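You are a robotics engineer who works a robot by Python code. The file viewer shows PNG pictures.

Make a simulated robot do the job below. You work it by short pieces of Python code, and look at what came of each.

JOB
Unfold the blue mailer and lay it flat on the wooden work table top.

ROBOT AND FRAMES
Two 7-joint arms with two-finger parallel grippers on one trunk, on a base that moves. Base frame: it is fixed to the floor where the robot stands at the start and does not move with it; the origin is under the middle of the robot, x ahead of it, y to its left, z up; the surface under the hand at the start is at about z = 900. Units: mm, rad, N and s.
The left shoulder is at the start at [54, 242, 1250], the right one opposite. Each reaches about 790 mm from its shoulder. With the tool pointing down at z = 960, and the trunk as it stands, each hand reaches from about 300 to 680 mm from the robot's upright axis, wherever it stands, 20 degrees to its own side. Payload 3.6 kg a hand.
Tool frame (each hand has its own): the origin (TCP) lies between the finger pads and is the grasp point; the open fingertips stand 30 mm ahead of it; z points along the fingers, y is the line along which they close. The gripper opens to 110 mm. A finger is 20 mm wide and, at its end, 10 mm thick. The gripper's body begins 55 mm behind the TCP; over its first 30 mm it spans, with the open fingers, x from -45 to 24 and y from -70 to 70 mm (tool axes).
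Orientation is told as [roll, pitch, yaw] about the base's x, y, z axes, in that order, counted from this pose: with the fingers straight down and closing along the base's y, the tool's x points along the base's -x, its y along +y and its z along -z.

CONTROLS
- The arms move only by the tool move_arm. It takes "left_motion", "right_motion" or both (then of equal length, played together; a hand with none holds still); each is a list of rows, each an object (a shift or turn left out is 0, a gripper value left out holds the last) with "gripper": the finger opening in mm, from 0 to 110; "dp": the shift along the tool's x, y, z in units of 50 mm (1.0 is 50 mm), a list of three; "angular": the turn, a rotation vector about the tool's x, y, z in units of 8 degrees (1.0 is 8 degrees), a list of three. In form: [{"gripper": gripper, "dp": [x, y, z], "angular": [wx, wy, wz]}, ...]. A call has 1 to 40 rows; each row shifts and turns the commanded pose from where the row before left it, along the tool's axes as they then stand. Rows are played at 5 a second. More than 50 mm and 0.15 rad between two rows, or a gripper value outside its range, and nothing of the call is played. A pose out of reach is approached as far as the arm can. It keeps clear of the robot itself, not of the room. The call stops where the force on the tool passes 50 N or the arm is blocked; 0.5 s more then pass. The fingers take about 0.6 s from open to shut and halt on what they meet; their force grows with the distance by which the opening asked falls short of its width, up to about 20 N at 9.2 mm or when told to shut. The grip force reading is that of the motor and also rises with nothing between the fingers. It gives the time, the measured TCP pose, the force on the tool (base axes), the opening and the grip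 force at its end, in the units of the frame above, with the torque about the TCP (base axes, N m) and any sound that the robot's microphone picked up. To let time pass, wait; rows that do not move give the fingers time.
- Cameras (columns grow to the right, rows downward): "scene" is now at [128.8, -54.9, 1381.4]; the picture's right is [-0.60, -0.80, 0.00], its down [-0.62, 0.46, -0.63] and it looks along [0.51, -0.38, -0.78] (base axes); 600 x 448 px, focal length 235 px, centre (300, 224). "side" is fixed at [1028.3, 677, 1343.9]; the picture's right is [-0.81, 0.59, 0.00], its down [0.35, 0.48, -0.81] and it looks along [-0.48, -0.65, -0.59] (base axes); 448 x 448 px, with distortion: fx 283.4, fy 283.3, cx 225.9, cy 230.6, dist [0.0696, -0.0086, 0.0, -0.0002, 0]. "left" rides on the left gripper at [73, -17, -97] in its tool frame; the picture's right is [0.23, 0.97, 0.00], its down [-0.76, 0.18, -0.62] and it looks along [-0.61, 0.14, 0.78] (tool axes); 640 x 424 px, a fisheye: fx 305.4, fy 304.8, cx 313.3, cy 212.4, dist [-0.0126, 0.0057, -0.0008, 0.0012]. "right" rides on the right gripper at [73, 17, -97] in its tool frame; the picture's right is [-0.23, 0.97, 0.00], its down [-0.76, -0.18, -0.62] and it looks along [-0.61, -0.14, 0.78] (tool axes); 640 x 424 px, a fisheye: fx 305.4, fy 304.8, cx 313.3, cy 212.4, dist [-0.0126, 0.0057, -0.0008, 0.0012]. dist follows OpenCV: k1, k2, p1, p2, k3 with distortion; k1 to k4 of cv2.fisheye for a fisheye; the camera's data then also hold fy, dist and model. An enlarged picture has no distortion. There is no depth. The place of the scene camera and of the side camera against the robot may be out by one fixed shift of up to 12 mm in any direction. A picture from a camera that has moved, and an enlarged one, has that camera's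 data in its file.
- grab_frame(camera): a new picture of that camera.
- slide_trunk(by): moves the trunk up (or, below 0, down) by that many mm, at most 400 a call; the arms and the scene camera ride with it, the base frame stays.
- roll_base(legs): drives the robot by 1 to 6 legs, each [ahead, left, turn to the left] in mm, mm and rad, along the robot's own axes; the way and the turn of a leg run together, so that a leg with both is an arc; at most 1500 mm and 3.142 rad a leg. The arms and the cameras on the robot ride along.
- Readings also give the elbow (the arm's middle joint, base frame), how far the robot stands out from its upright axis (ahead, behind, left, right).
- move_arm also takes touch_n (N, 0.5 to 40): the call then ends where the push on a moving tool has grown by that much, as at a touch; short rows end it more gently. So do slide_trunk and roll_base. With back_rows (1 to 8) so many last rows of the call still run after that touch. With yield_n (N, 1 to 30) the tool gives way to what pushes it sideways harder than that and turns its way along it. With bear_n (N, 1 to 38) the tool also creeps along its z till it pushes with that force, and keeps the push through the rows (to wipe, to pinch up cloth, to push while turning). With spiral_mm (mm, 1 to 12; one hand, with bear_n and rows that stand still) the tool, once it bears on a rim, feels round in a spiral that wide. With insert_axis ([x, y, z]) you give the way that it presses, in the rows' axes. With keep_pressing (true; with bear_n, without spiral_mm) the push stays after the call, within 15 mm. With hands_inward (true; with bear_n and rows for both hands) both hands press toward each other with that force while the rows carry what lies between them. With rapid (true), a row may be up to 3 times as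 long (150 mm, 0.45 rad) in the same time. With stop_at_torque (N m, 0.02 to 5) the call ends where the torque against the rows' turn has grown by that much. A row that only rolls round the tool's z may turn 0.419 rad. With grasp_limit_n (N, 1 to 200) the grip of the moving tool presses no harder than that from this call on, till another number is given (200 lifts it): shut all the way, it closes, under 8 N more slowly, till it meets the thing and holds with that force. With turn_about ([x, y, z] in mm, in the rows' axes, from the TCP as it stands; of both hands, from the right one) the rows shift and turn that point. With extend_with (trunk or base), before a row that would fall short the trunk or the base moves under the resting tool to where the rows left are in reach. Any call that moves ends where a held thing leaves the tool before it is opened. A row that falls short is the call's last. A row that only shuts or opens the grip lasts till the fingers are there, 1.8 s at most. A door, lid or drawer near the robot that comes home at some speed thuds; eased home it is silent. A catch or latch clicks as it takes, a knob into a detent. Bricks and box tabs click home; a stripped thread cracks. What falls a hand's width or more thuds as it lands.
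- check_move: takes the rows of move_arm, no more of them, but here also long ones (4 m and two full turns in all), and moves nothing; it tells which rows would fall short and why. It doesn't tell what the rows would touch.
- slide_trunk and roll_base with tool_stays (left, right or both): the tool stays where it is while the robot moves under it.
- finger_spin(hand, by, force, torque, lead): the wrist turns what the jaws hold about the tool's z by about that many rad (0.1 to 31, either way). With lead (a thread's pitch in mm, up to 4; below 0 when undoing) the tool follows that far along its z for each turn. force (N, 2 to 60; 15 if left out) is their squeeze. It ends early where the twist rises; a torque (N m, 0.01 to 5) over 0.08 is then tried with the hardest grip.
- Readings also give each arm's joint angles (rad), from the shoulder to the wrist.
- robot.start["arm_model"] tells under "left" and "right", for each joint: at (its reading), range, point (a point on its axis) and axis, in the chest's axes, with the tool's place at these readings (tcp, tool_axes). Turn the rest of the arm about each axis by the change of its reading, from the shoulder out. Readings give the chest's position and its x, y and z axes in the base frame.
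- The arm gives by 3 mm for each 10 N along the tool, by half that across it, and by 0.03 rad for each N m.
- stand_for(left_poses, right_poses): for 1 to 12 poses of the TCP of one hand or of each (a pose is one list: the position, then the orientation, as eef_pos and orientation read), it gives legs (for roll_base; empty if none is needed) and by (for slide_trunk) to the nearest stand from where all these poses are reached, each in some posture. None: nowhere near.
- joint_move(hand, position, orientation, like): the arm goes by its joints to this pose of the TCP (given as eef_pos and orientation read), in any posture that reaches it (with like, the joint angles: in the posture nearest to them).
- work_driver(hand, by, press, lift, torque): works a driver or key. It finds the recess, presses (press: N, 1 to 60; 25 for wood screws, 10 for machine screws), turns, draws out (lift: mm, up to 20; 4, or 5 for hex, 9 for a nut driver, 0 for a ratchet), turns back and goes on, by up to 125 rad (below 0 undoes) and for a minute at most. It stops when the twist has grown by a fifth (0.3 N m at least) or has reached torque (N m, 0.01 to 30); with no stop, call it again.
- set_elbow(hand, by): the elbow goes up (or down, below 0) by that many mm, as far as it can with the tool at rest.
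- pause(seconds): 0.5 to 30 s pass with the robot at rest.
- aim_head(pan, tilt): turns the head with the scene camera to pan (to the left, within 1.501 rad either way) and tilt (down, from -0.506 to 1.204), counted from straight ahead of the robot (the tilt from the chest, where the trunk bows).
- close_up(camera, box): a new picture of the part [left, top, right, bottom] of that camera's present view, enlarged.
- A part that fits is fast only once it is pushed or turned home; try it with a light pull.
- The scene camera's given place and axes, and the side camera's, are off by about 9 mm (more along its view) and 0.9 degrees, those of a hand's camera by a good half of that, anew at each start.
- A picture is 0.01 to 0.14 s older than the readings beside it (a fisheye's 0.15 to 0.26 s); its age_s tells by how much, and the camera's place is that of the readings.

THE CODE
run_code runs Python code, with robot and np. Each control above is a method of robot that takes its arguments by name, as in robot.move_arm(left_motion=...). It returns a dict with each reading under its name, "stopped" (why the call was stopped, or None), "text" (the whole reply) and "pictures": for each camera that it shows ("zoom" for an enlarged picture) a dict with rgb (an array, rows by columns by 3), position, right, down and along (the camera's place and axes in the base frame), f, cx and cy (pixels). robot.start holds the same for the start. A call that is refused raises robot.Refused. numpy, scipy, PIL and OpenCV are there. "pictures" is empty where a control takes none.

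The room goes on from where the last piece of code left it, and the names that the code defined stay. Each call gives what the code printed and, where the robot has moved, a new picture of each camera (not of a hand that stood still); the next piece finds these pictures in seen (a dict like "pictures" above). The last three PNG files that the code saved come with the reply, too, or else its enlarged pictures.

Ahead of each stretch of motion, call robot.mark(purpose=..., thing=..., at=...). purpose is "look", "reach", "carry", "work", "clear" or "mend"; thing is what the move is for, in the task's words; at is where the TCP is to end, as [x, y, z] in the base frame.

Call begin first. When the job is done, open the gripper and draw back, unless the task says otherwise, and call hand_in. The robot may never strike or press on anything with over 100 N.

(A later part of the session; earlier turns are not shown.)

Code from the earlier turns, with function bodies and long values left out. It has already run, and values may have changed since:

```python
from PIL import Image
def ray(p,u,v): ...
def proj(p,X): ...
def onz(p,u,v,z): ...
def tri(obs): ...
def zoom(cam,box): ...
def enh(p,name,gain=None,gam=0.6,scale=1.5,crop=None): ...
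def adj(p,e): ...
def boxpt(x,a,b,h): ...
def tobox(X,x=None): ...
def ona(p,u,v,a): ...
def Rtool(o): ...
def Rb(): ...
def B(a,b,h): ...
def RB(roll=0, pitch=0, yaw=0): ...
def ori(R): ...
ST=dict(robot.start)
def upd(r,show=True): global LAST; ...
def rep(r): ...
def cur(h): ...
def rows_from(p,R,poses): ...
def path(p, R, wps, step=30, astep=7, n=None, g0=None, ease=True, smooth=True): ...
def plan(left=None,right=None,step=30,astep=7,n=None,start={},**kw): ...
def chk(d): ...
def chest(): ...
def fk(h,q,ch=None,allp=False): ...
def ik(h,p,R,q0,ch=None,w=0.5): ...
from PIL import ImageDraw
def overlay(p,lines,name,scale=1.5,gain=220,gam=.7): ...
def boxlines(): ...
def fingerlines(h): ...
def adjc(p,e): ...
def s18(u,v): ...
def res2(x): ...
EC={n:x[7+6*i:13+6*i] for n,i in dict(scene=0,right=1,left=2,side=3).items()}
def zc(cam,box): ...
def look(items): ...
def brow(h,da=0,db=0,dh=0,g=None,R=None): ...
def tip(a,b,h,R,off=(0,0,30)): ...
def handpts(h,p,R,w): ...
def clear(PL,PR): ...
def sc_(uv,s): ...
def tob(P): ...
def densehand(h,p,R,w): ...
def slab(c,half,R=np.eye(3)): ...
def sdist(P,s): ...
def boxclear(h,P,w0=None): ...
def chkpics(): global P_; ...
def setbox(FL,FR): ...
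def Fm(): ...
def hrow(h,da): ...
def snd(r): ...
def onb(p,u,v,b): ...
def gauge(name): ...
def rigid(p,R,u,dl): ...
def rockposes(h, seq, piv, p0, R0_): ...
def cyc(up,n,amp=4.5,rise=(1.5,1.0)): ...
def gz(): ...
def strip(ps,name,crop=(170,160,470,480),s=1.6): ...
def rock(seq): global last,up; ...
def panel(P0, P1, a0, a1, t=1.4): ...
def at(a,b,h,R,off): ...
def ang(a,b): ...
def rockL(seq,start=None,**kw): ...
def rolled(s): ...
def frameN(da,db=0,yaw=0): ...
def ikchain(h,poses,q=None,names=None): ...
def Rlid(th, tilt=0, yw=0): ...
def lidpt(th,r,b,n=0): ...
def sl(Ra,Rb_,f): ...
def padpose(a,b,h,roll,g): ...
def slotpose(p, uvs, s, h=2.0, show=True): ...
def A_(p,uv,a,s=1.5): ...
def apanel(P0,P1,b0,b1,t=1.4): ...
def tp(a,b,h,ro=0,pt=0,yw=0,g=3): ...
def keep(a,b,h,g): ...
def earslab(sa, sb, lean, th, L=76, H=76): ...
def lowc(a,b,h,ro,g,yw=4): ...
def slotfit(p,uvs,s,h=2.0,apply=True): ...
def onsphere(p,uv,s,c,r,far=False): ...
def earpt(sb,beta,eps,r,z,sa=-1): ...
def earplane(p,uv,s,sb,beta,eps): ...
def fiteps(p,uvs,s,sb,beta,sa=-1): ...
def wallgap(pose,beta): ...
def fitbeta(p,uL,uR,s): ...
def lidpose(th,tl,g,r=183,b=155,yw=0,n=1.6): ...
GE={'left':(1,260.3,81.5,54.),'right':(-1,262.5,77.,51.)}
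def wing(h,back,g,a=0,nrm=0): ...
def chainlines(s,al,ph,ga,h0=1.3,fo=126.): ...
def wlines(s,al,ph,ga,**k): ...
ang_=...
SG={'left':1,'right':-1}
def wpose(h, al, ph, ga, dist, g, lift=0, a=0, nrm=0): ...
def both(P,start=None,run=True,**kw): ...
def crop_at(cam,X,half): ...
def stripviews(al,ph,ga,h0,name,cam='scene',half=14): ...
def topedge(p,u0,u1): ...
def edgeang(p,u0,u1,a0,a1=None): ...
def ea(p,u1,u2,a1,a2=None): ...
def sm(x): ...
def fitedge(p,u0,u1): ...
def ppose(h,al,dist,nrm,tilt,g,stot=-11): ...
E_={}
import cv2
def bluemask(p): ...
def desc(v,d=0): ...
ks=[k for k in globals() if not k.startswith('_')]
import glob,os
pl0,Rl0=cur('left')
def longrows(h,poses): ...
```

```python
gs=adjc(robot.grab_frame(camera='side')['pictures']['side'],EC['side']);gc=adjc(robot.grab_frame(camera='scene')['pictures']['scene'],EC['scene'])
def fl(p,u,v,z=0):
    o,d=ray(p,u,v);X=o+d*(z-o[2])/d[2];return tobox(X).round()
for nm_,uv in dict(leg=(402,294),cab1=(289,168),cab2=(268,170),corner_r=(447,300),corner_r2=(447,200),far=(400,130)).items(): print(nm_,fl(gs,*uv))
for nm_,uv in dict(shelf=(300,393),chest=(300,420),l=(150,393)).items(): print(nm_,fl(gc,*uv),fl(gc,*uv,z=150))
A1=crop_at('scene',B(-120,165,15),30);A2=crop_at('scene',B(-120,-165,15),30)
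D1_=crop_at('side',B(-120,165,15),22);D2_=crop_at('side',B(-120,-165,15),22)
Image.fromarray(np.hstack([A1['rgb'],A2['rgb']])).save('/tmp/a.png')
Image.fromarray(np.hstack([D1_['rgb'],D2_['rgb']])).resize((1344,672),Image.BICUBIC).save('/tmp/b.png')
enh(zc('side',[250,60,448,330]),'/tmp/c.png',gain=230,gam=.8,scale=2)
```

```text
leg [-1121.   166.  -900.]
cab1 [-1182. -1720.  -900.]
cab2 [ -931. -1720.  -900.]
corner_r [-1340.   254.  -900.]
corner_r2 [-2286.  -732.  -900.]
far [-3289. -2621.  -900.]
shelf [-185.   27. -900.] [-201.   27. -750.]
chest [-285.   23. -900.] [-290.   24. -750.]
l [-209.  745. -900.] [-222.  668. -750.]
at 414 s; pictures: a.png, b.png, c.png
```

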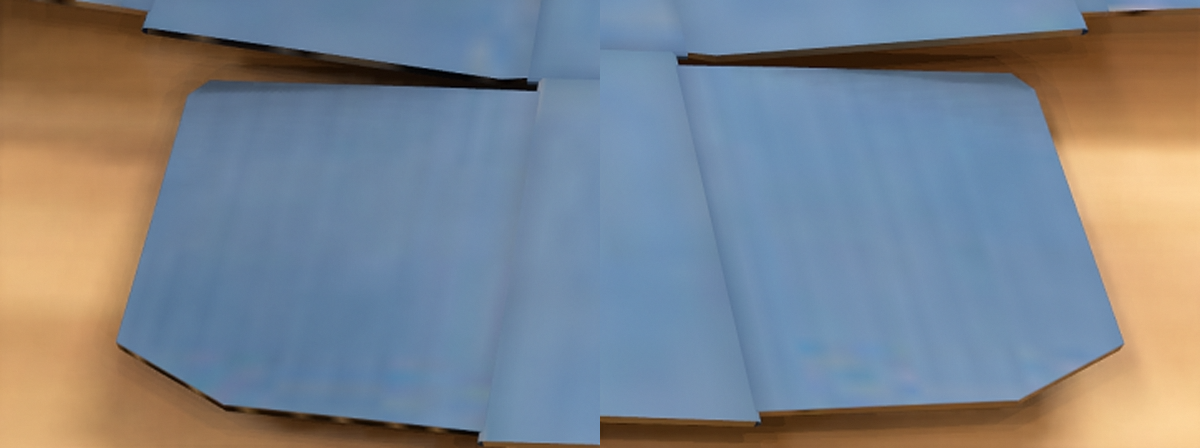

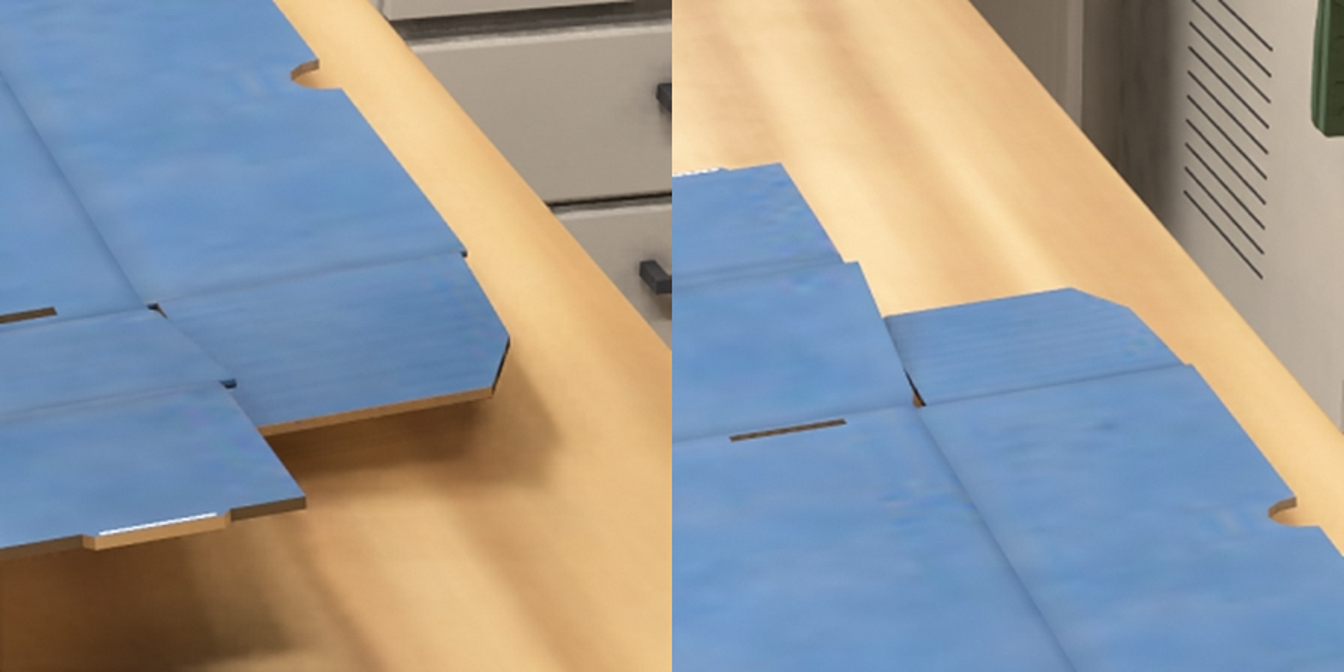

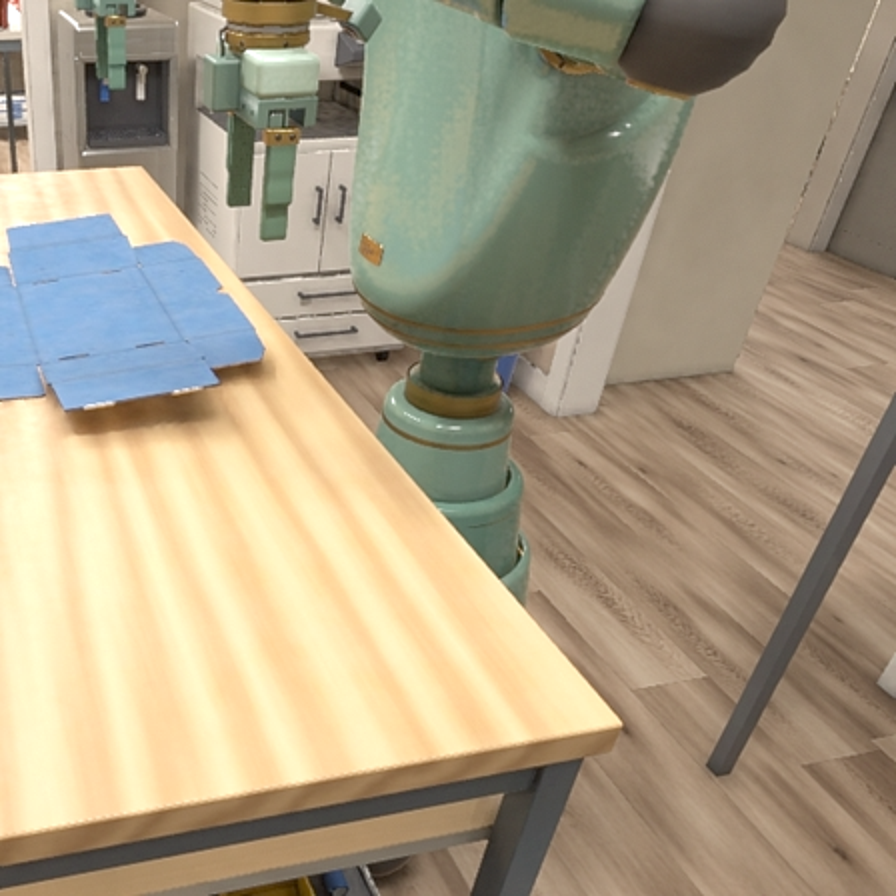

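```python
T_={}
for k,(pa_,ua,pb_,ub) in {'L out1':(A1,(118,343),D1_,(494,387)),'L out2':(A1,(225,406),D1_,(510,338)),'L rootF':(A1,(483,431),D1_,(461,253)),'L rootB':(A1,(537,90),D1_,(162,308)),
 'L ridge':(A1,(144,28),D1_,(235,381)),
 'R out1':(A2,(524,343),D2_,(399,288)),'R out2':(A2,(422,398),D2_,(460,305)),'R rootF':(A2,(158,411),D2_,(511,364)),'R ridge':(A2,(486,29),D2_,(186,262))}.items():
    X,e=tri([(pa_,*ua),(pb_,*sc_(ub,1.5))]);T_[k]=tobox(X);print(k,np.round(tobox(X),1),np.round(e,1))
pw_=zc('side',[250,60,448,330])
axa,axb=tobox(np.array([-9.3,-37.8,900.]))[:2];print('axis',axa,axb)
L_=[]
for hh,rr_ in((0,100),(0,150),(-40,100)):
    L_.append([B(axa+rr_*np.cos(t),axb+rr_*np.sin(t),hh) for t in np.linspace(0,6.29,25)])
L_.append([B(axa,axb,-400),B(axa,axb,300)])
overlay(pw_,L_,'/tmp/c.png',scale=2)
```

```text
L out1 [-145.3  198.1   16.7] [0.5 0.5]
L out2 [-157.4  173.3   17.3] [0.5 0.5]
L rootF [-161.1  121.3   17.5] [0. 0.]
L rootB [-83.5 122.6  10.4] [0.4 0.4]
L ridge [-79.8 206.7  27.7] [0.8 0.8]
R out1 [-144.7 -200.5   18.6] [0.5 0.5]
R out2 [-157.4 -176.    20.5] [0.8 0.8]
R rootF [-160.4 -124.5   18.8] [0. 0.]
R ridge [ -80.  -208.2   28. ] [0.3 0.3]
axis -483.471045908007 26.946357723885768
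at 414 s; pictures: c.png
```

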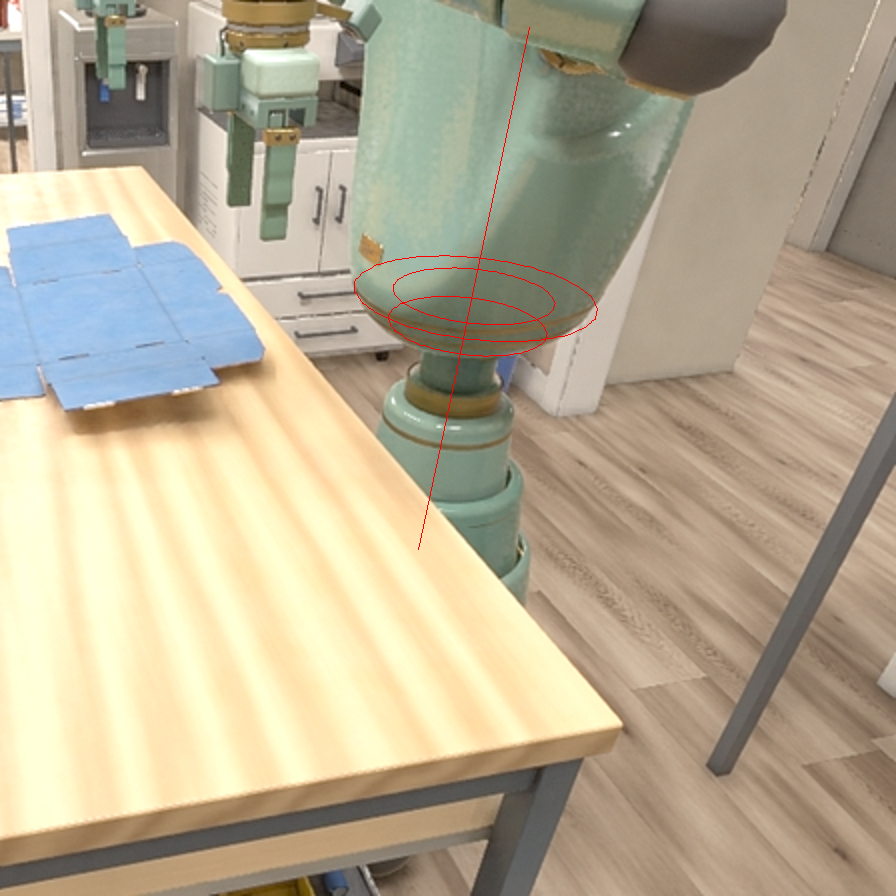

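```python
gcz=zc('scene',[120,250,480,420])
x=gcz['rgb'].astype(float);E2=[]
for bb in np.linspace(-300,300,7):
    pts=np.array([B(aa,bb,0) for aa in np.arange(-235,-185,.5)]);uv=proj(gcz,pts)
    from scipy.ndimage import map_coordinates
    v_=map_coordinates(x.mean(2),[uv[:,1],uv[:,0]],order=1);d_=np.gradient(v_);i=np.argsort(-d_)[:3]
    E2.append((bb,-235+.5*i[0]));print(bb,-235+.5*i,v_[::8].round())
def pin(h,ac,bc,pt,hl,g=56):
    s=SG[h];R=RB(pitch=pt,yaw=-90*s);return (at(ac,bc,hl+5*abs(np.sin(np.radians(pt))),R,np.array([0,s*(g/2+5),30.])),R,g)
for h in SG:
    p_,R_,g_=pin(h,136,SG[h]*188,6,2.6)
    print(h,tobox(p_),[tobox(p_+R_@np.array([0,SG[h]*y,30])).round(1) for y in(38,28,-28,-38)],'cam',tobox(p_+R_@np.array([73,-17*SG[h],-97])).round())
    ikchain(h,[pin(h,136,SG[h]*188,6,60)[:2],pin(h,136,SG[h]*188,6,2.6)[:2],pin(h,16,SG[h]*188,6,2.6)[:2],pin(h,16,SG[h]*188,-14,2.6)[:2]])
overlay(gcz,[[B(-210.8,-350,0),B(-210.8,350,0)]],'/tmp/a.png',scale=2)
```

```text
-300.0 [-211.  -211.5 -206. ] [  0.   0.   0.   0.   0.   0.  66.  81. 184. 180. 177. 177. 178.]
-200.0 [-208.5 -209.  -208. ] [100.  99.  63.  68.  52.  53.  65. 166. 193. 195. 196. 192. 190.]
-100.0 [-232.  -210.  -210.5] [  9.  86.  76.  52.  46.  62.  56. 193. 200. 206. 206. 199. 197.]
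0.0 [-211.5 -212.  -230.5] [ 33.  73. 122. 113. 113.  60. 147. 186. 195. 199. 203. 204. 205.]
100.0 [-213.  -213.5 -235. ] [ 53. 130. 126. 126.  87.  59. 171. 181. 185. 188. 196. 198. 195.]
200.0 [-214.5 -233.5 -215. ] [ 78. 137. 127. 120.  66.  88. 175. 167. 163. 165. 171. 175. 182.]
300.0 [-216.  -216.5 -214. ] [105. 114. 113. 123.  67. 154. 184. 178. 175. 173. 177. 182. 189.]
left [106.32 188.    36.41] [array([141. , 188. ,   2.6]), array([131. , 188. ,   3.6]), array([ 75.3, 188. ,   9.5]), array([ 65.4, 188. ,  10.5])] cam [100. 261. 135.]
left 0 err 0.0 margin 0.65 [ 1.41  0.24 -1.23  0.9   1.99 -2.12 -0.25] elbow [-129.  324.  278.] wrist [126. 188. 283.]
left 1 err 0.0 margin 0.61 [ 1.33  0.2  -1.24  0.8   1.85 -1.96 -0.39] elbow [-134.  312.  253.] wrist [126. 188. 225.]
left 2 err 0.0 margin 0.88 [ 1.24  0.55 -1.36  1.6   1.95 -1.98  0.07] elbow [-174.  414.  238.] wrist [  6. 188. 225.]
left 3 err 0.0 margin 0.61 [ 1.12  0.66 -1.34  1.91  1.47 -1.81  0.18] elbow [-205.  444.  215.] wrist [-69. 188. 209.]
right [ 106.32 -188.     36.41] [array([ 141. , -188. ,    2.6]), array([ 131. , -188. ,    3.6]), array([  75.3, -188. ,    9.5]), array([  65.4, -188. ,   10.5])] cam [ 100. -261.  135.]
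right 0 err 0.0 margin 0.22 [ 1.14  0.24 -0.55  1.02  1.76 -2.64 -0.11] elbow [-144. -268.  214.] wrist [ 126. -188.  283.]
right 1 err 0.0 margin 0.51 [ 1.08  0.23 -0.59  0.93  1.52 -2.35 -0.37] elbow [-152. -264.  197.] wrist [ 126. -188.  225.]
right 2 err 0.0 margin 0.41 [ 0.87  0.59 -0.8   1.67  1.96 -2.45  0.16] elbow [-215. -365.  168.] wrist [   6. -188.  225.]
right 3 err 0.0 margin 0.54 [ 0.64  0.66 -0.72  1.97  1.43 -2.13 -0.01] elbow [-267. -387.  139.] wrist [ -69. -188.  209.]
at 414 s; pictures: a.png
```

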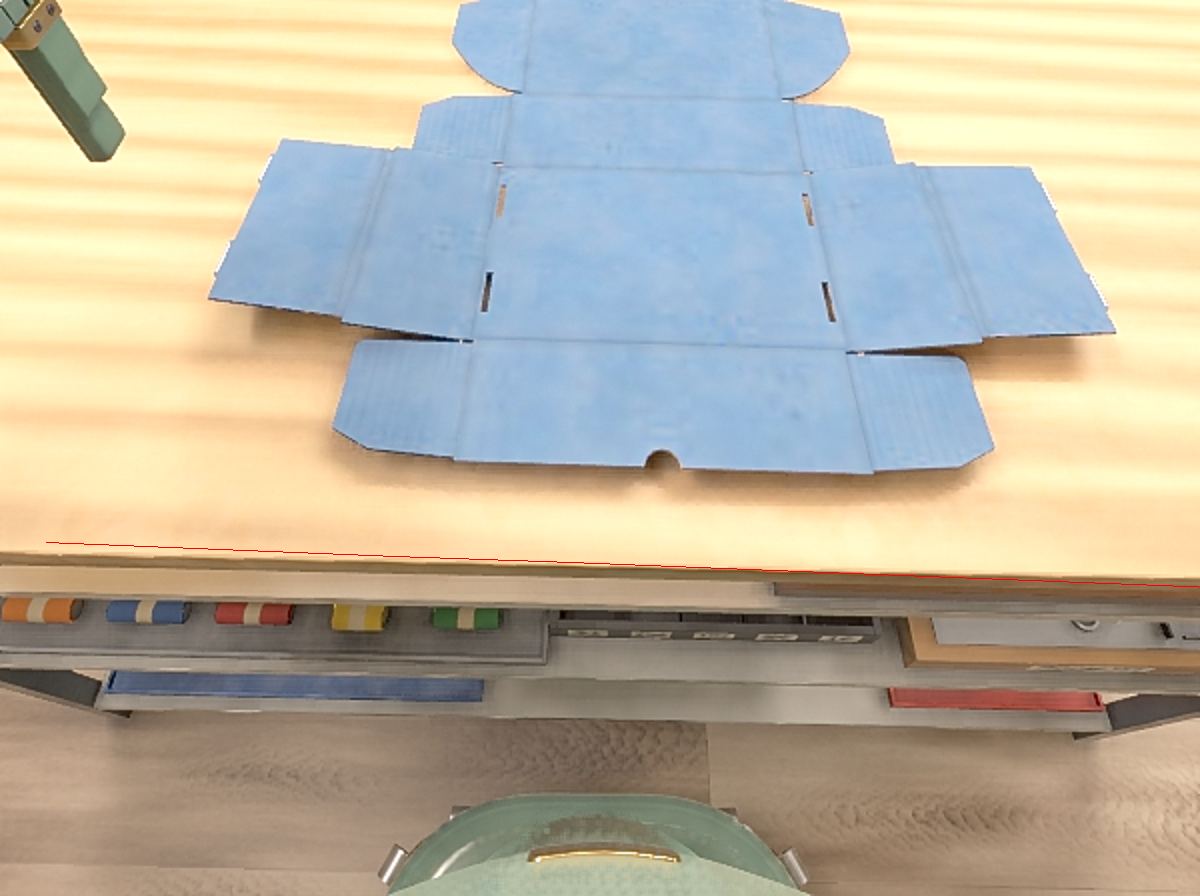

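```python
P={}
for h in SG:
    s=SG[h]
    P[h]=path(*cur(h),[pin(h,128,s*196,6,62),pin(h,136,s*188,6,30),pin(h,136,s*188,6,9)],n=18,g0=80)
print(clear(P['left'],P['right'])[:,[0,3,4]].round().T)
both(P,run=False)
robot.mark(purpose='reach',thing='blue mailer',at=[float(v) for v in P['left'][-1][0]])
both(P)
```

```text
[[509. 488. 466. 445. 427. 411. 396. 384. 374. 365. 357. 342. 327. 315. 298. 283. 280. 280.]
 [204. 202. 199. 194. 188. 180. 171. 161. 150. 137. 124. 110.  96.  80.  64.  41.  19.   9.]
 [201. 199. 196. 192. 185. 178. 169. 159. 148. 136. 123. 109.  95.  80.  64.  41.  19.   9.]]
18 every row is in reach
18 every row is in reach
stopped: None clock 418.4
left tcp [109.65 191.72  39.2 ] rpy [  0.12   5.79 -90.05] F [-0.06 -0.35 -0.2 ] T [0.02, -0.01, 0.0] w 56.2 gf 0.0 elbow [-133.85  305.51  247.6 ]
right tcp [ 108.47 -188.24   42.9 ] rpy [-0.03  6.07 89.74] F [-1.14 -0.39  0.4 ] T [0.05, -0.03, -0.04] w 56.6 gf 0.1 elbow [-148.17 -284.86  219.4 ]
  > left joints allow a turn about the tool's z of: [2.618, -3.491]
  > right joints allow a turn about the tool's z of: [3.316, -2.618]
  > stops so far: 1, the hardest at 64 N
[]
at 418 s; pictures: scene, right, left, side
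```

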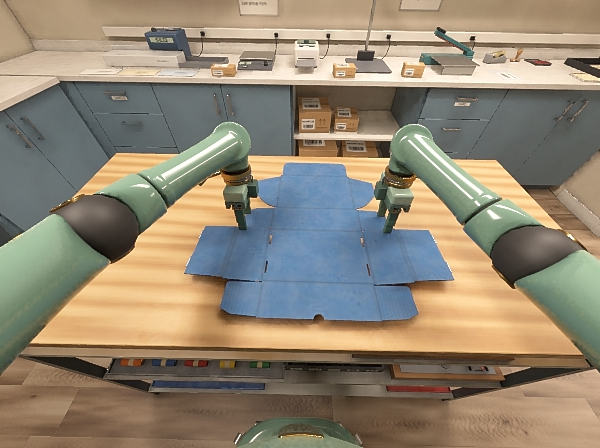

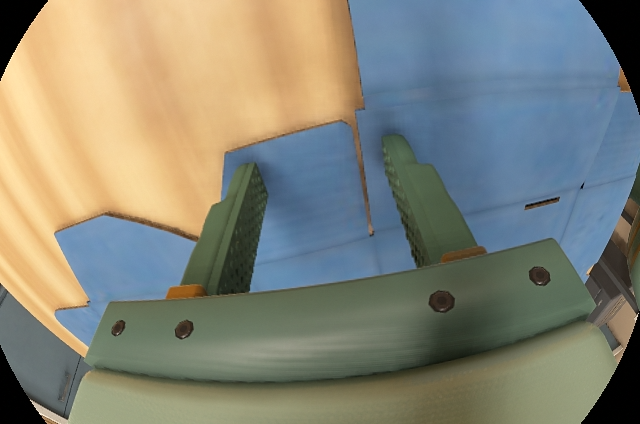

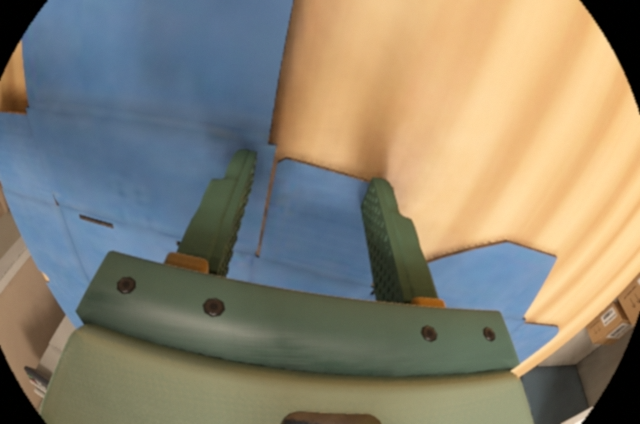

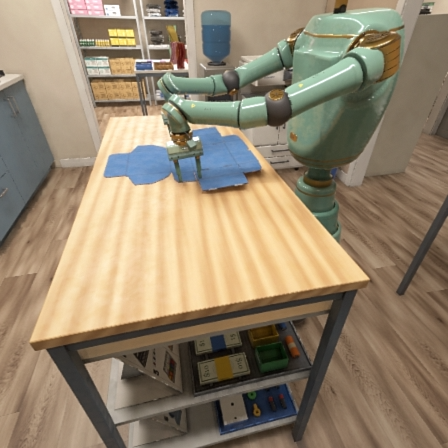

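```python
gl=adjc(seen['left'],EC['left']);gr=adjc(seen['right'],EC['right'])
for nm_,p,uv,z_ in (('R ear far',gr,(225,152),2.6),('R ear near',gr,(340,121),2.6),('R root',gr,(371,235),2.6),('R ridge',gr,(358,110),17),('L ear near',gl,(283,158),2.6),('L ear edge',gl,(365,180),2.6),('L root',gl,(259,256),2.6),('L ridge',gl,(274,146),16)):
    print(nm_,tobox(onz(p,*uv,900+z_)).round(1))
for h in SG:
    p_,R_=cur(h);print(h,[tobox(p_+R_@np.array([0,SG[h]*y,30])).round(1) for y in(38,28,-28,-38)])
```

```text
R ear far [ 147.7 -203.     2.6]
R ear near [  91.9 -202.9    2.6]
R root [  86.3 -128.6    2.6]
R ridge [  85.2 -211.7   17. ]
L ear near [ 91.7 195.6   2.6]
L ear edge [134.3 195.8   2.6]
L root [ 89.2 122.8   2.6]
L ridge [ 87.9 207.6  16. ]
left [array([144.4, 191.8,   5.5]), array([134.5, 191.8,   6.5]), array([ 78.8, 191.8,  12.2]), array([ 68.8, 191.8,  13.2])]
right [array([ 143.1, -188.4,    9. ]), array([ 133.1, -188.4,   10.1]), array([  77.5, -188.1,   16. ]), array([  67.5, -188.1,   17.1])]
at 418 s; pictures: none, as the robot has not moved
```

```python
robot.mark(purpose='carry',thing='blue mailer',at=[float(v) for v in B(106-128,183,36)])
r=upd(robot.move_arm(left_motion=[brow('left',-2,-5,0),brow('left',-1.5,-3.5,-1.5)],right_motion=[brow('right',-1,-.5,-2.5),brow('right',-1,-.5,-2.5)]),show=False)
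w=np.array([0,0,0,.3,.7,1,1,1,1,1,1,.7,.3,0]);w=w/w.sum()
r=upd(robot.move_arm(left_motion=[brow('left',-127.8*x) for x in w],right_motion=[brow('right',-122.2*x) for x in w],bear_n=7,keep_pressing=True));print(snd(r))
print([l for l in r['text'].split('\n') if 'press' in l or 'mean' in l])
```

```text
stopped: None clock 422.4
left tcp [-21.93 181.94  36.3 ] rpy [  0.06   5.56 -89.99] F [ 1.32 -0.52  5.4 ] T [0.03, -0.22, -0.03] w 56.0 gf 0.3 elbow [-180.92  409.46  222.  ]
right tcp [ -18.81 -189.06   36.5 ] rpy [-0.09  5.67 89.74] F [ 2.06 -0.74  3.5 ] T [-0.03, -0.19, 0.01] w 57.1 gf 0.8 elbow [-212.96 -385.02  189.9 ]
  > left joints allow a turn about the tool's z of: [3.491, -2.967]
  > right joints allow a turn about the tool's z of: [2.967, -3.316]
  > stops so far: 1, the hardest at 64 N
[]
['left_still pressing with: 7', 'right_still pressing with: 7']
at 422 s; pictures: scene, right, left, side
```

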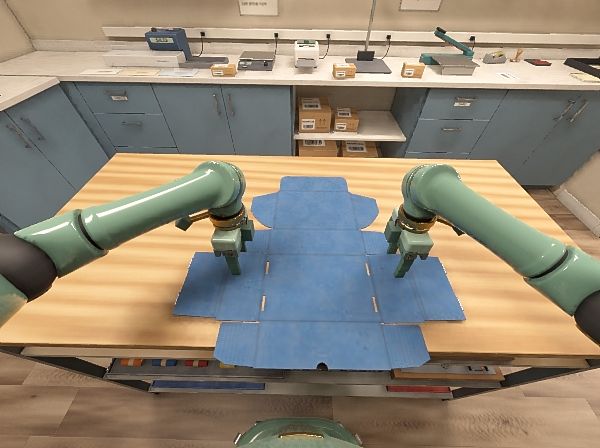

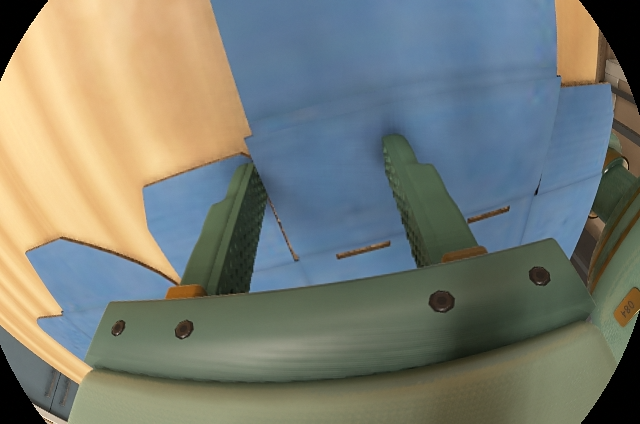

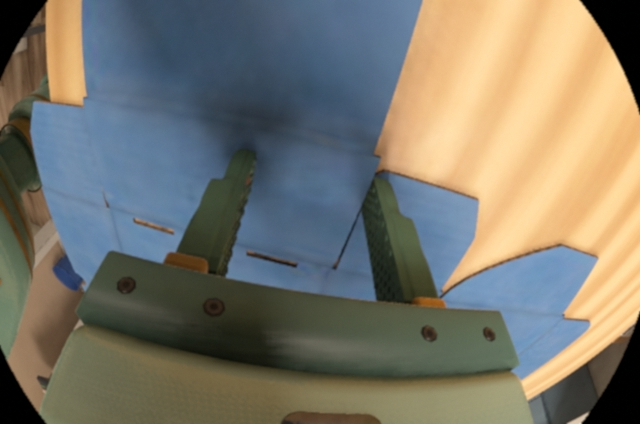

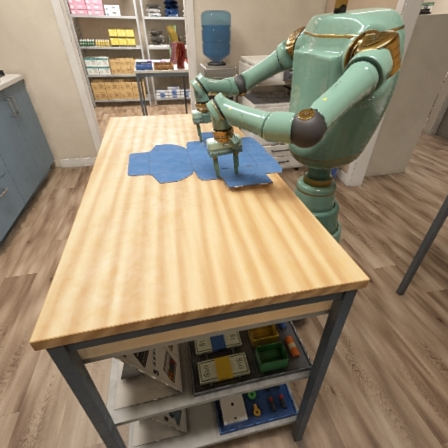

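```python
zr=zc('right',[10,110,330,330]);zl=zc('left',[310,110,630,330])
def topview(p,a0,a1,b0,b1,h=2.6,s=5):
    aa=np.arange(a1,a0,-1/s);bb=np.arange(b1,b0,-1/s);AA,BB=np.meshgrid(aa,bb,indexing='ij')
    o=B(0,0,0);X=o+np.stack([AA,BB,np.full_like(AA,h)],-1).reshape(-1,3)@Rb().T
    uv=proj(p,X).reshape(AA.shape+(2,)).astype(np.float32)
    im=cv2.remap(p['rgb'],uv[...,0],uv[...,1],cv2.INTER_CUBIC);im=Image.fromarray((np.clip(im/220.,0,1)**.8*255).astype(np.uint8));dr=ImageDraw.Draw(im)
    for a in range(int(np.ceil(a0/20))*20,int(a1)+1,20): dr.line([(0,(a1-a)*s),(im.width,(a1-a)*s)],fill=(255,0,0));dr.text((2,(a1-a)*s-11),str(a),fill=(0,0,0))
    for b in range(int(np.ceil(b0/20))*20,int(b1)+1,20): dr.line([((b1-b)*s,0),((b1-b)*s,im.height)],fill=(255,0,0));dr.text(((b1-b)*s+2,2),str(b),fill=(0,0,0))
    return np.array(im)
Image.fromarray(np.hstack([topview(zl,-10,190,100,220,s=4),topview(zr,-10,190,-220,-100,s=4)])).save('/tmp/a.png')
sL=crop_at('scene',B(100,150,0),34);sR=crop_at('scene',B(100,-150,0),34)
Image.fromarray(np.hstack([topview(sL,-10,190,100,220,s=4),topview(sR,-10,190,-220,-100,s=4)])).save('/tmp/b.png')
```

```text
at 422 s; pictures: a.png, b.png
```

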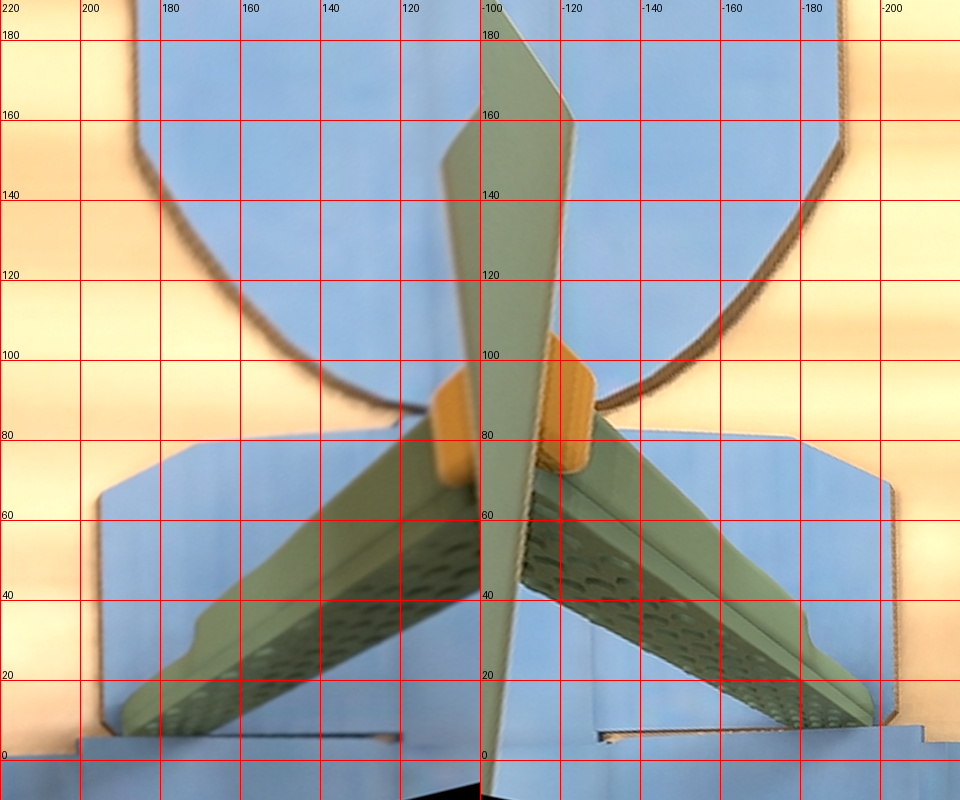

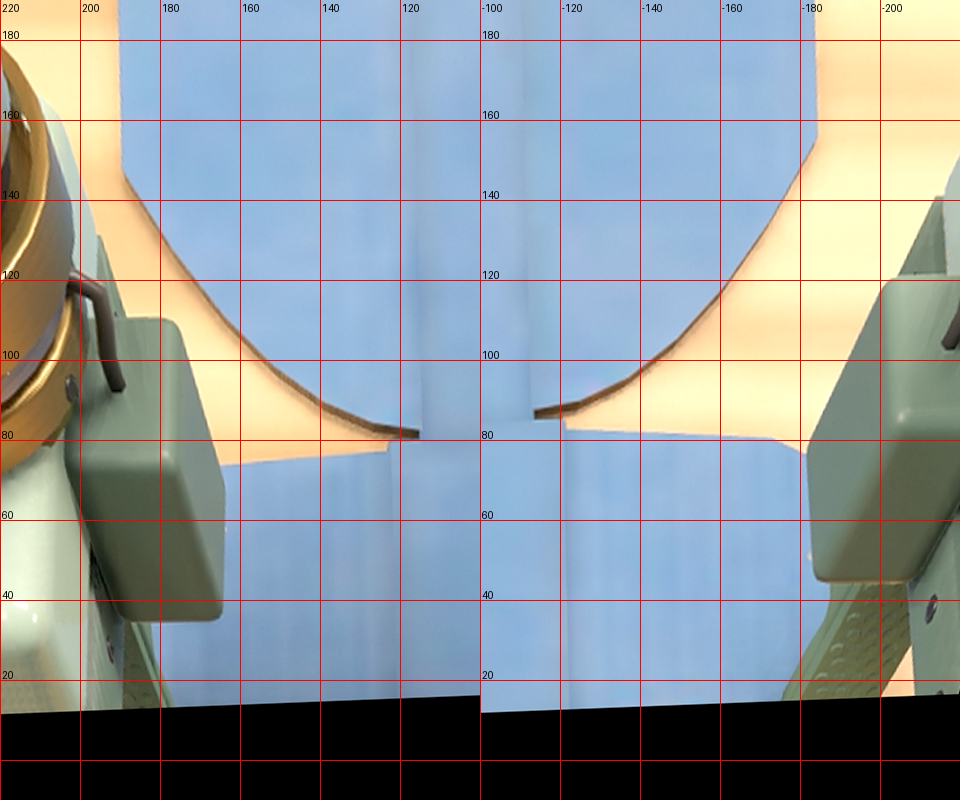

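```python
AC={'left':88.5,'right':91.};BC={'left':163.,'right':-164.}
robot.mark(purpose='mend',thing='blue mailer',at=[float(v) for v in pin('left',88.5,163,4,2,28)[0]])
up_={h:[brow(h,.7,0,3),brow(h,1,0,6)] for h in SG}
st={};P={}
for h in SG:
    p_,R_=cur(h);st[h]=(p_+Rb()@np.array([1.7,0,9.]),R_)
    P[h]=path(*st[h],[pin(h,30,SG[h]*180,5.5,23,50),pin(h,AC[h]-8,BC[h]+SG[h]*2,4,21,30),pin(h,AC[h],BC[h],4,9,28),pin(h,AC[h],BC[h],4,3.5,28)],n=8,g0=56)
d={h+'_motion':up_[h]+rows_from(*st[h],P[h]) for h in SG};chk(d)
r=upd(robot.move_arm(**d));print(snd(r))
for h in SG:
    p_,R_=cur(h);print(h,[tobox(p_+R_@np.array([0,SG[h]*y,30])).round(1) for y in(24,14,-14,-24)])
```

```text
10 rows: every row is in reach
stopped: None clock 424.9
left tcp [ 70.79 163.2   33.2 ] rpy [  0.07   4.13 -90.22] F [ 0.71 -0.89 -0.4 ] T [0.0, -0.01, 0.02] w 28.1 gf 0.1 elbow [-148.48  336.44  232.  ]
right tcp [  75.62 -163.25   32.9 ] rpy [ 0.23  4.47 90.03] F [-0.1   0.72  1.8 ] T [-0.04, 0.02, 0.03] w 28.3 gf 0.1 elbow [-160.7  -304.47  202.1 ]
  > left joints allow a turn about the tool's z of: [2.793, -3.316]
  > right joints allow a turn about the tool's z of: [3.316, -2.793]
  > stops so far: 1, the hardest at 64 N
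[]
left [array([ 92.6, 163.1,   1.6]), array([ 82.6, 163.2,   2.3]), array([ 54.7, 163.3,   4.3]), array([ 44.7, 163.3,   5. ])]
right [array([  97.2, -163.1,    1.1]), array([  87.2, -163.1,    1.9]), array([  59.3, -163.1,    4.1]), array([  49.4, -163.2,    4.9])]
at 425 s; pictures: scene, right, left, side
```

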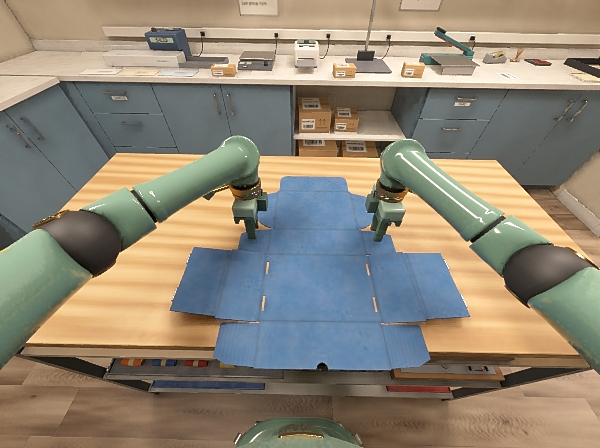

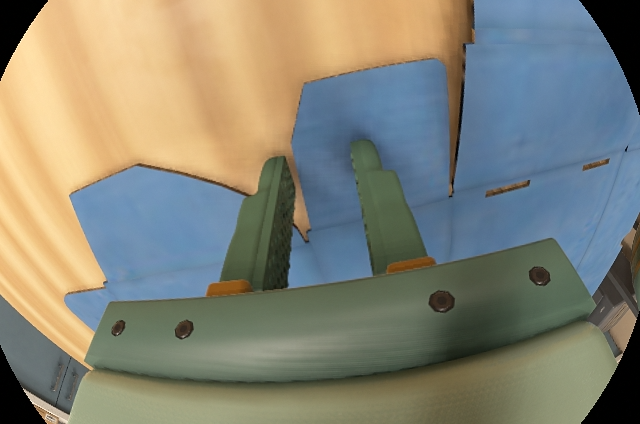

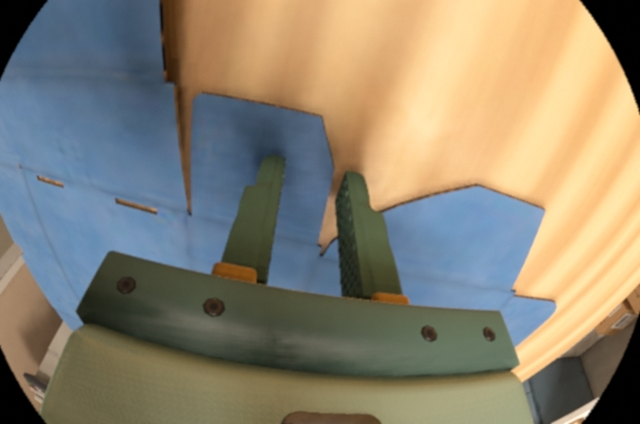

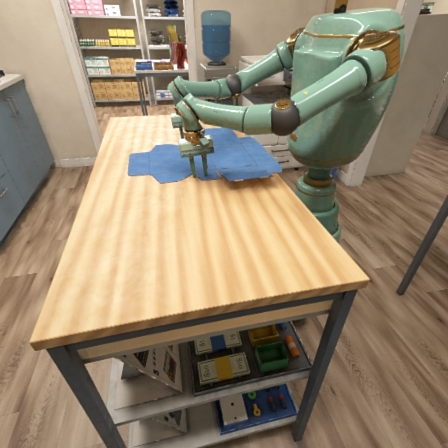

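```python
robot.mark(purpose='carry',thing='blue mailer',at=[float(v) for v in B(18,163,32)])
w=np.array([0,0,0,.3,.7,1,1,.7,.3,0]);w=w/w.sum()
r=upd(robot.move_arm(left_motion=[brow('left',-52.6*x) for x in w],right_motion=[brow('right',-52.4*x) for x in w],bear_n=5,keep_pressing=True));print(snd(r))
def fing():
    for h in SG:
        p_,R_=cur(h);g=ST[h+'_width']/2;print(h,[tobox(p_+R_@np.array([0,SG[h]*y,30])).round(1) for y in(g+10,g,-g,-g-10)])
fing()
zr=zc('right',[200,40,480,260]);zl=zc('left',[160,60,440,280])
Image.fromarray(np.hstack([topview(zl,-70,70,100,220,s=4),topview(zr,-70,70,-220,-100,s=4)])).save('/tmp/a.png')
```

```text
stopped: None clock 427.2
left tcp [ 20.01 164.17  31.3 ] rpy [ -0.05   4.24 -90.11] F [ 3.26 -0.22  4.6 ] T [0.01, -0.06, 0.05] w 28.2 gf 0.1 elbow [-163.42  376.18  224.  ]
right tcp [  22.2  -163.75   32.4 ] rpy [ 0.06  4.18 90.03] F [ 0.91 -0.59  4.8 ] T [-0.02, -0.07, 0.02] w 28.3 gf 0.5 elbow [-187.98 -344.86  189.4 ]
  > left joints allow a turn about the tool's z of: [3.142, -3.142]
  > right joints allow a turn about the tool's z of: [3.142, -3.142]
  > stops so far: 1, the hardest at 64 N
[]
left [array([ 41.8, 164.1,  -0.4]), array([ 31.9, 164.1,   0.3]), array([  3.7, 164.2,   2.4]), array([ -6.2, 164.2,   3.2])]
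right [array([  44.1, -163.7,    0.7]), array([  34.1, -163.7,    1.4]), array([   5.9, -163.7,    3.5]), array([  -4.1, -163.7,    4.2])]
at 427 s; pictures: scene, right, left, side, a.png
```

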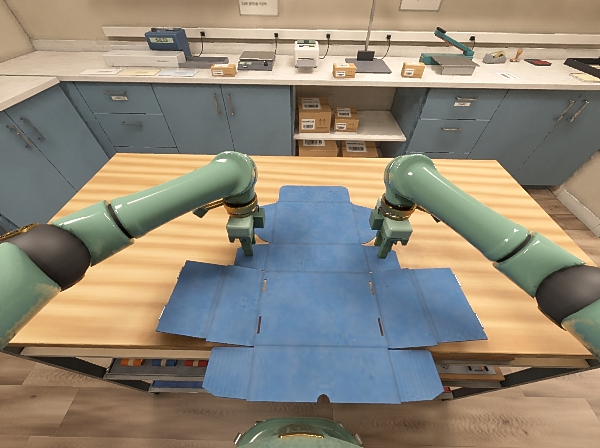

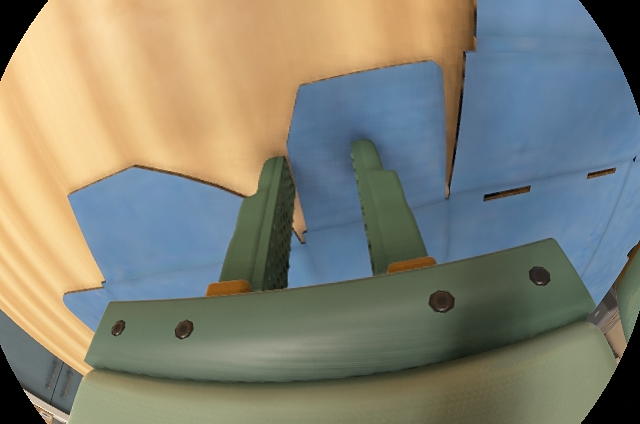

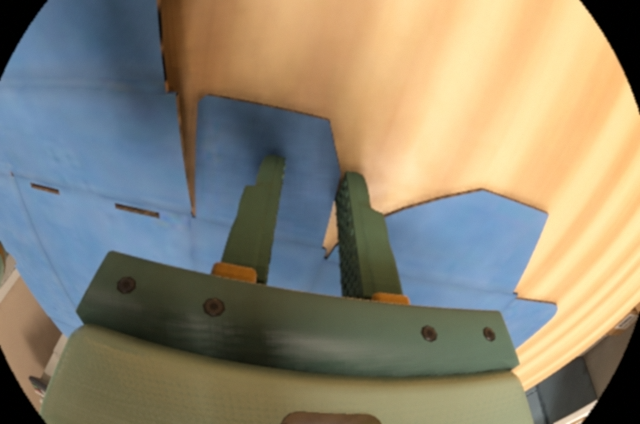

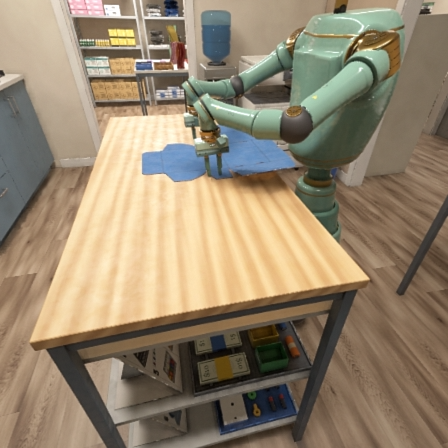

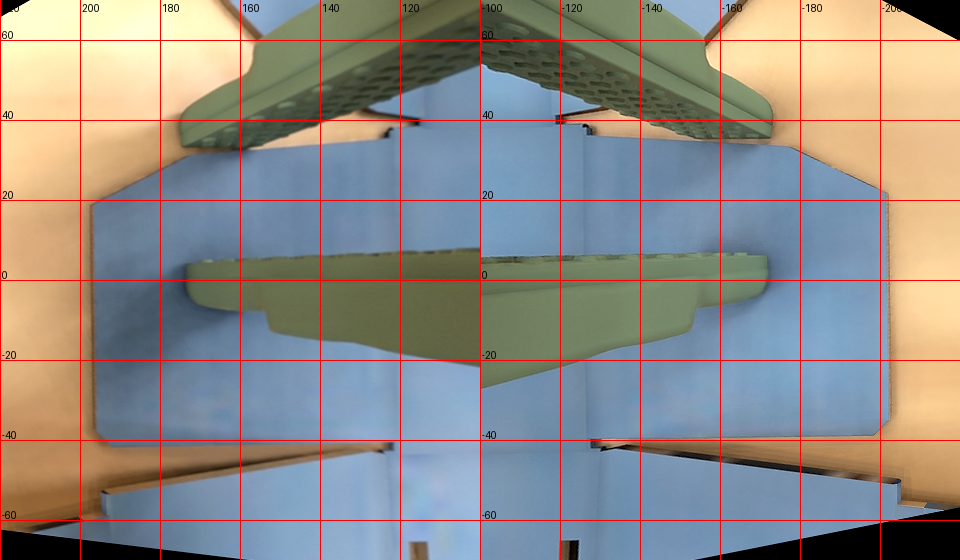

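```python
robot.mark(purpose='carry',thing='blue mailer',at=[float(v) for v in B(20-180,164,32)])
r=upd(robot.roll_base(legs=[[-180,0,0]]));print(snd(r));print(ST['robot x, y, heading'],[l for l in r['text'].split('\n') if 'press' in l]);fing()
```

```text
stopped: None clock 433.4
left tcp [-159.45  160.98   31.8 ] rpy [ -0.05   4.24 -90.11] F [ 2.37 -0.93  4.6 ] T [-0.02, -0.1, 0.0] w 28.2 gf 0.0 elbow [-344.64  372.77  220.6 ]
right tcp [-155.61 -164.7    31.9 ] rpy [ 0.06  4.18 90.03] F [2.76 0.43 4.3 ] T [0.03, -0.14, 0.01] w 28.7 gf 0.7 elbow [-367.22 -349.81  191.6 ]
  > stops so far: 1, the hardest at 64 N
[]
[-171.6, 31.6, -0.395] []
left [array([-137.6,  160.9,    0.1]), array([-147.6,  160.9,    0.8]), array([-175.7,  161. ,    2.9]), array([-185.7,  161. ,    3.7])]
right [array([-133.5, -164.7,    0.2]), array([-143.5, -164.7,    0.9]), array([-172.1, -164.7,    3. ]), array([-182.1, -164.7,    3.8])]
at 433 s; pictures: scene, right, left, side
```

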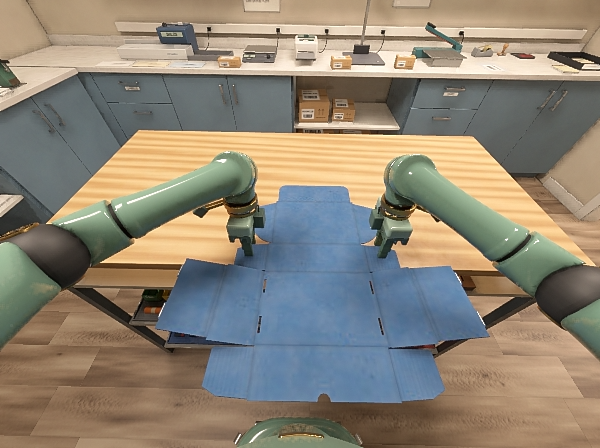

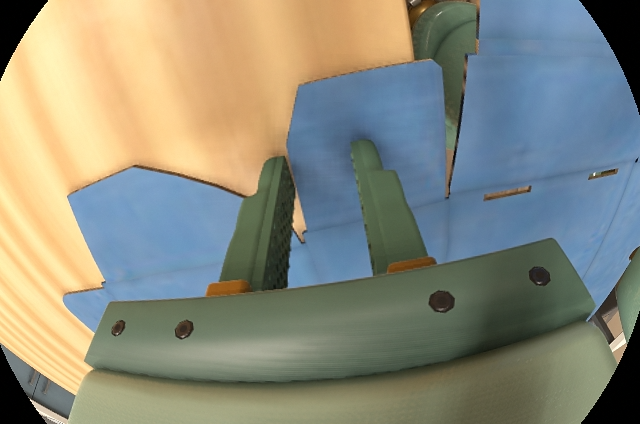

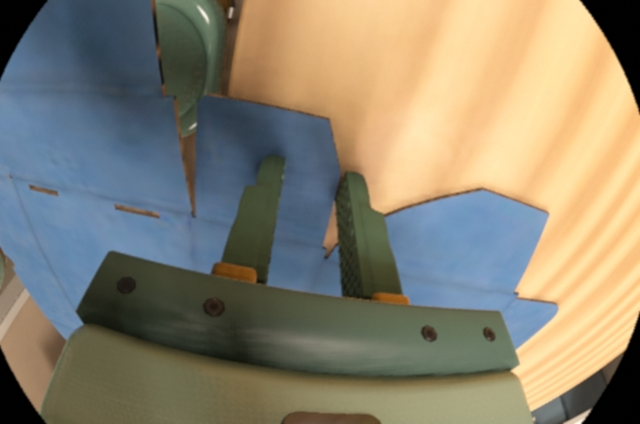

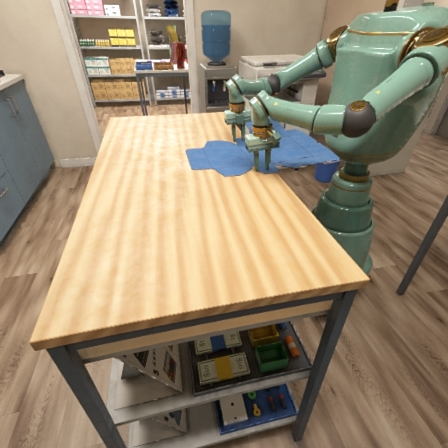

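```python
zr=zc('right',[200,0,520,260]);zl=zc('left',[120,20,440,280])
Image.fromarray(np.hstack([topview(zl,-250,-130,100,240,h=0,s=4),topview(zr,-250,-130,-240,-100,h=0,s=4)])).save('/tmp/a.png')
def views(name='/tmp/b.png'):
    V={'L':zc('scene',[145,295,275,392]),'R':zc('scene',[372,298,502,395])}
    im=np.hstack([V['L']['rgb'],V['R']['rgb']]);Image.fromarray(im).save(name);return V
V0=views()
Sd0=zc('side',[265,120,345,180]);enh(Sd0,'/tmp/c.png',gain=230,gam=.8,scale=2)
```

```text
at 433 s; pictures: a.png, b.png, c.png
```

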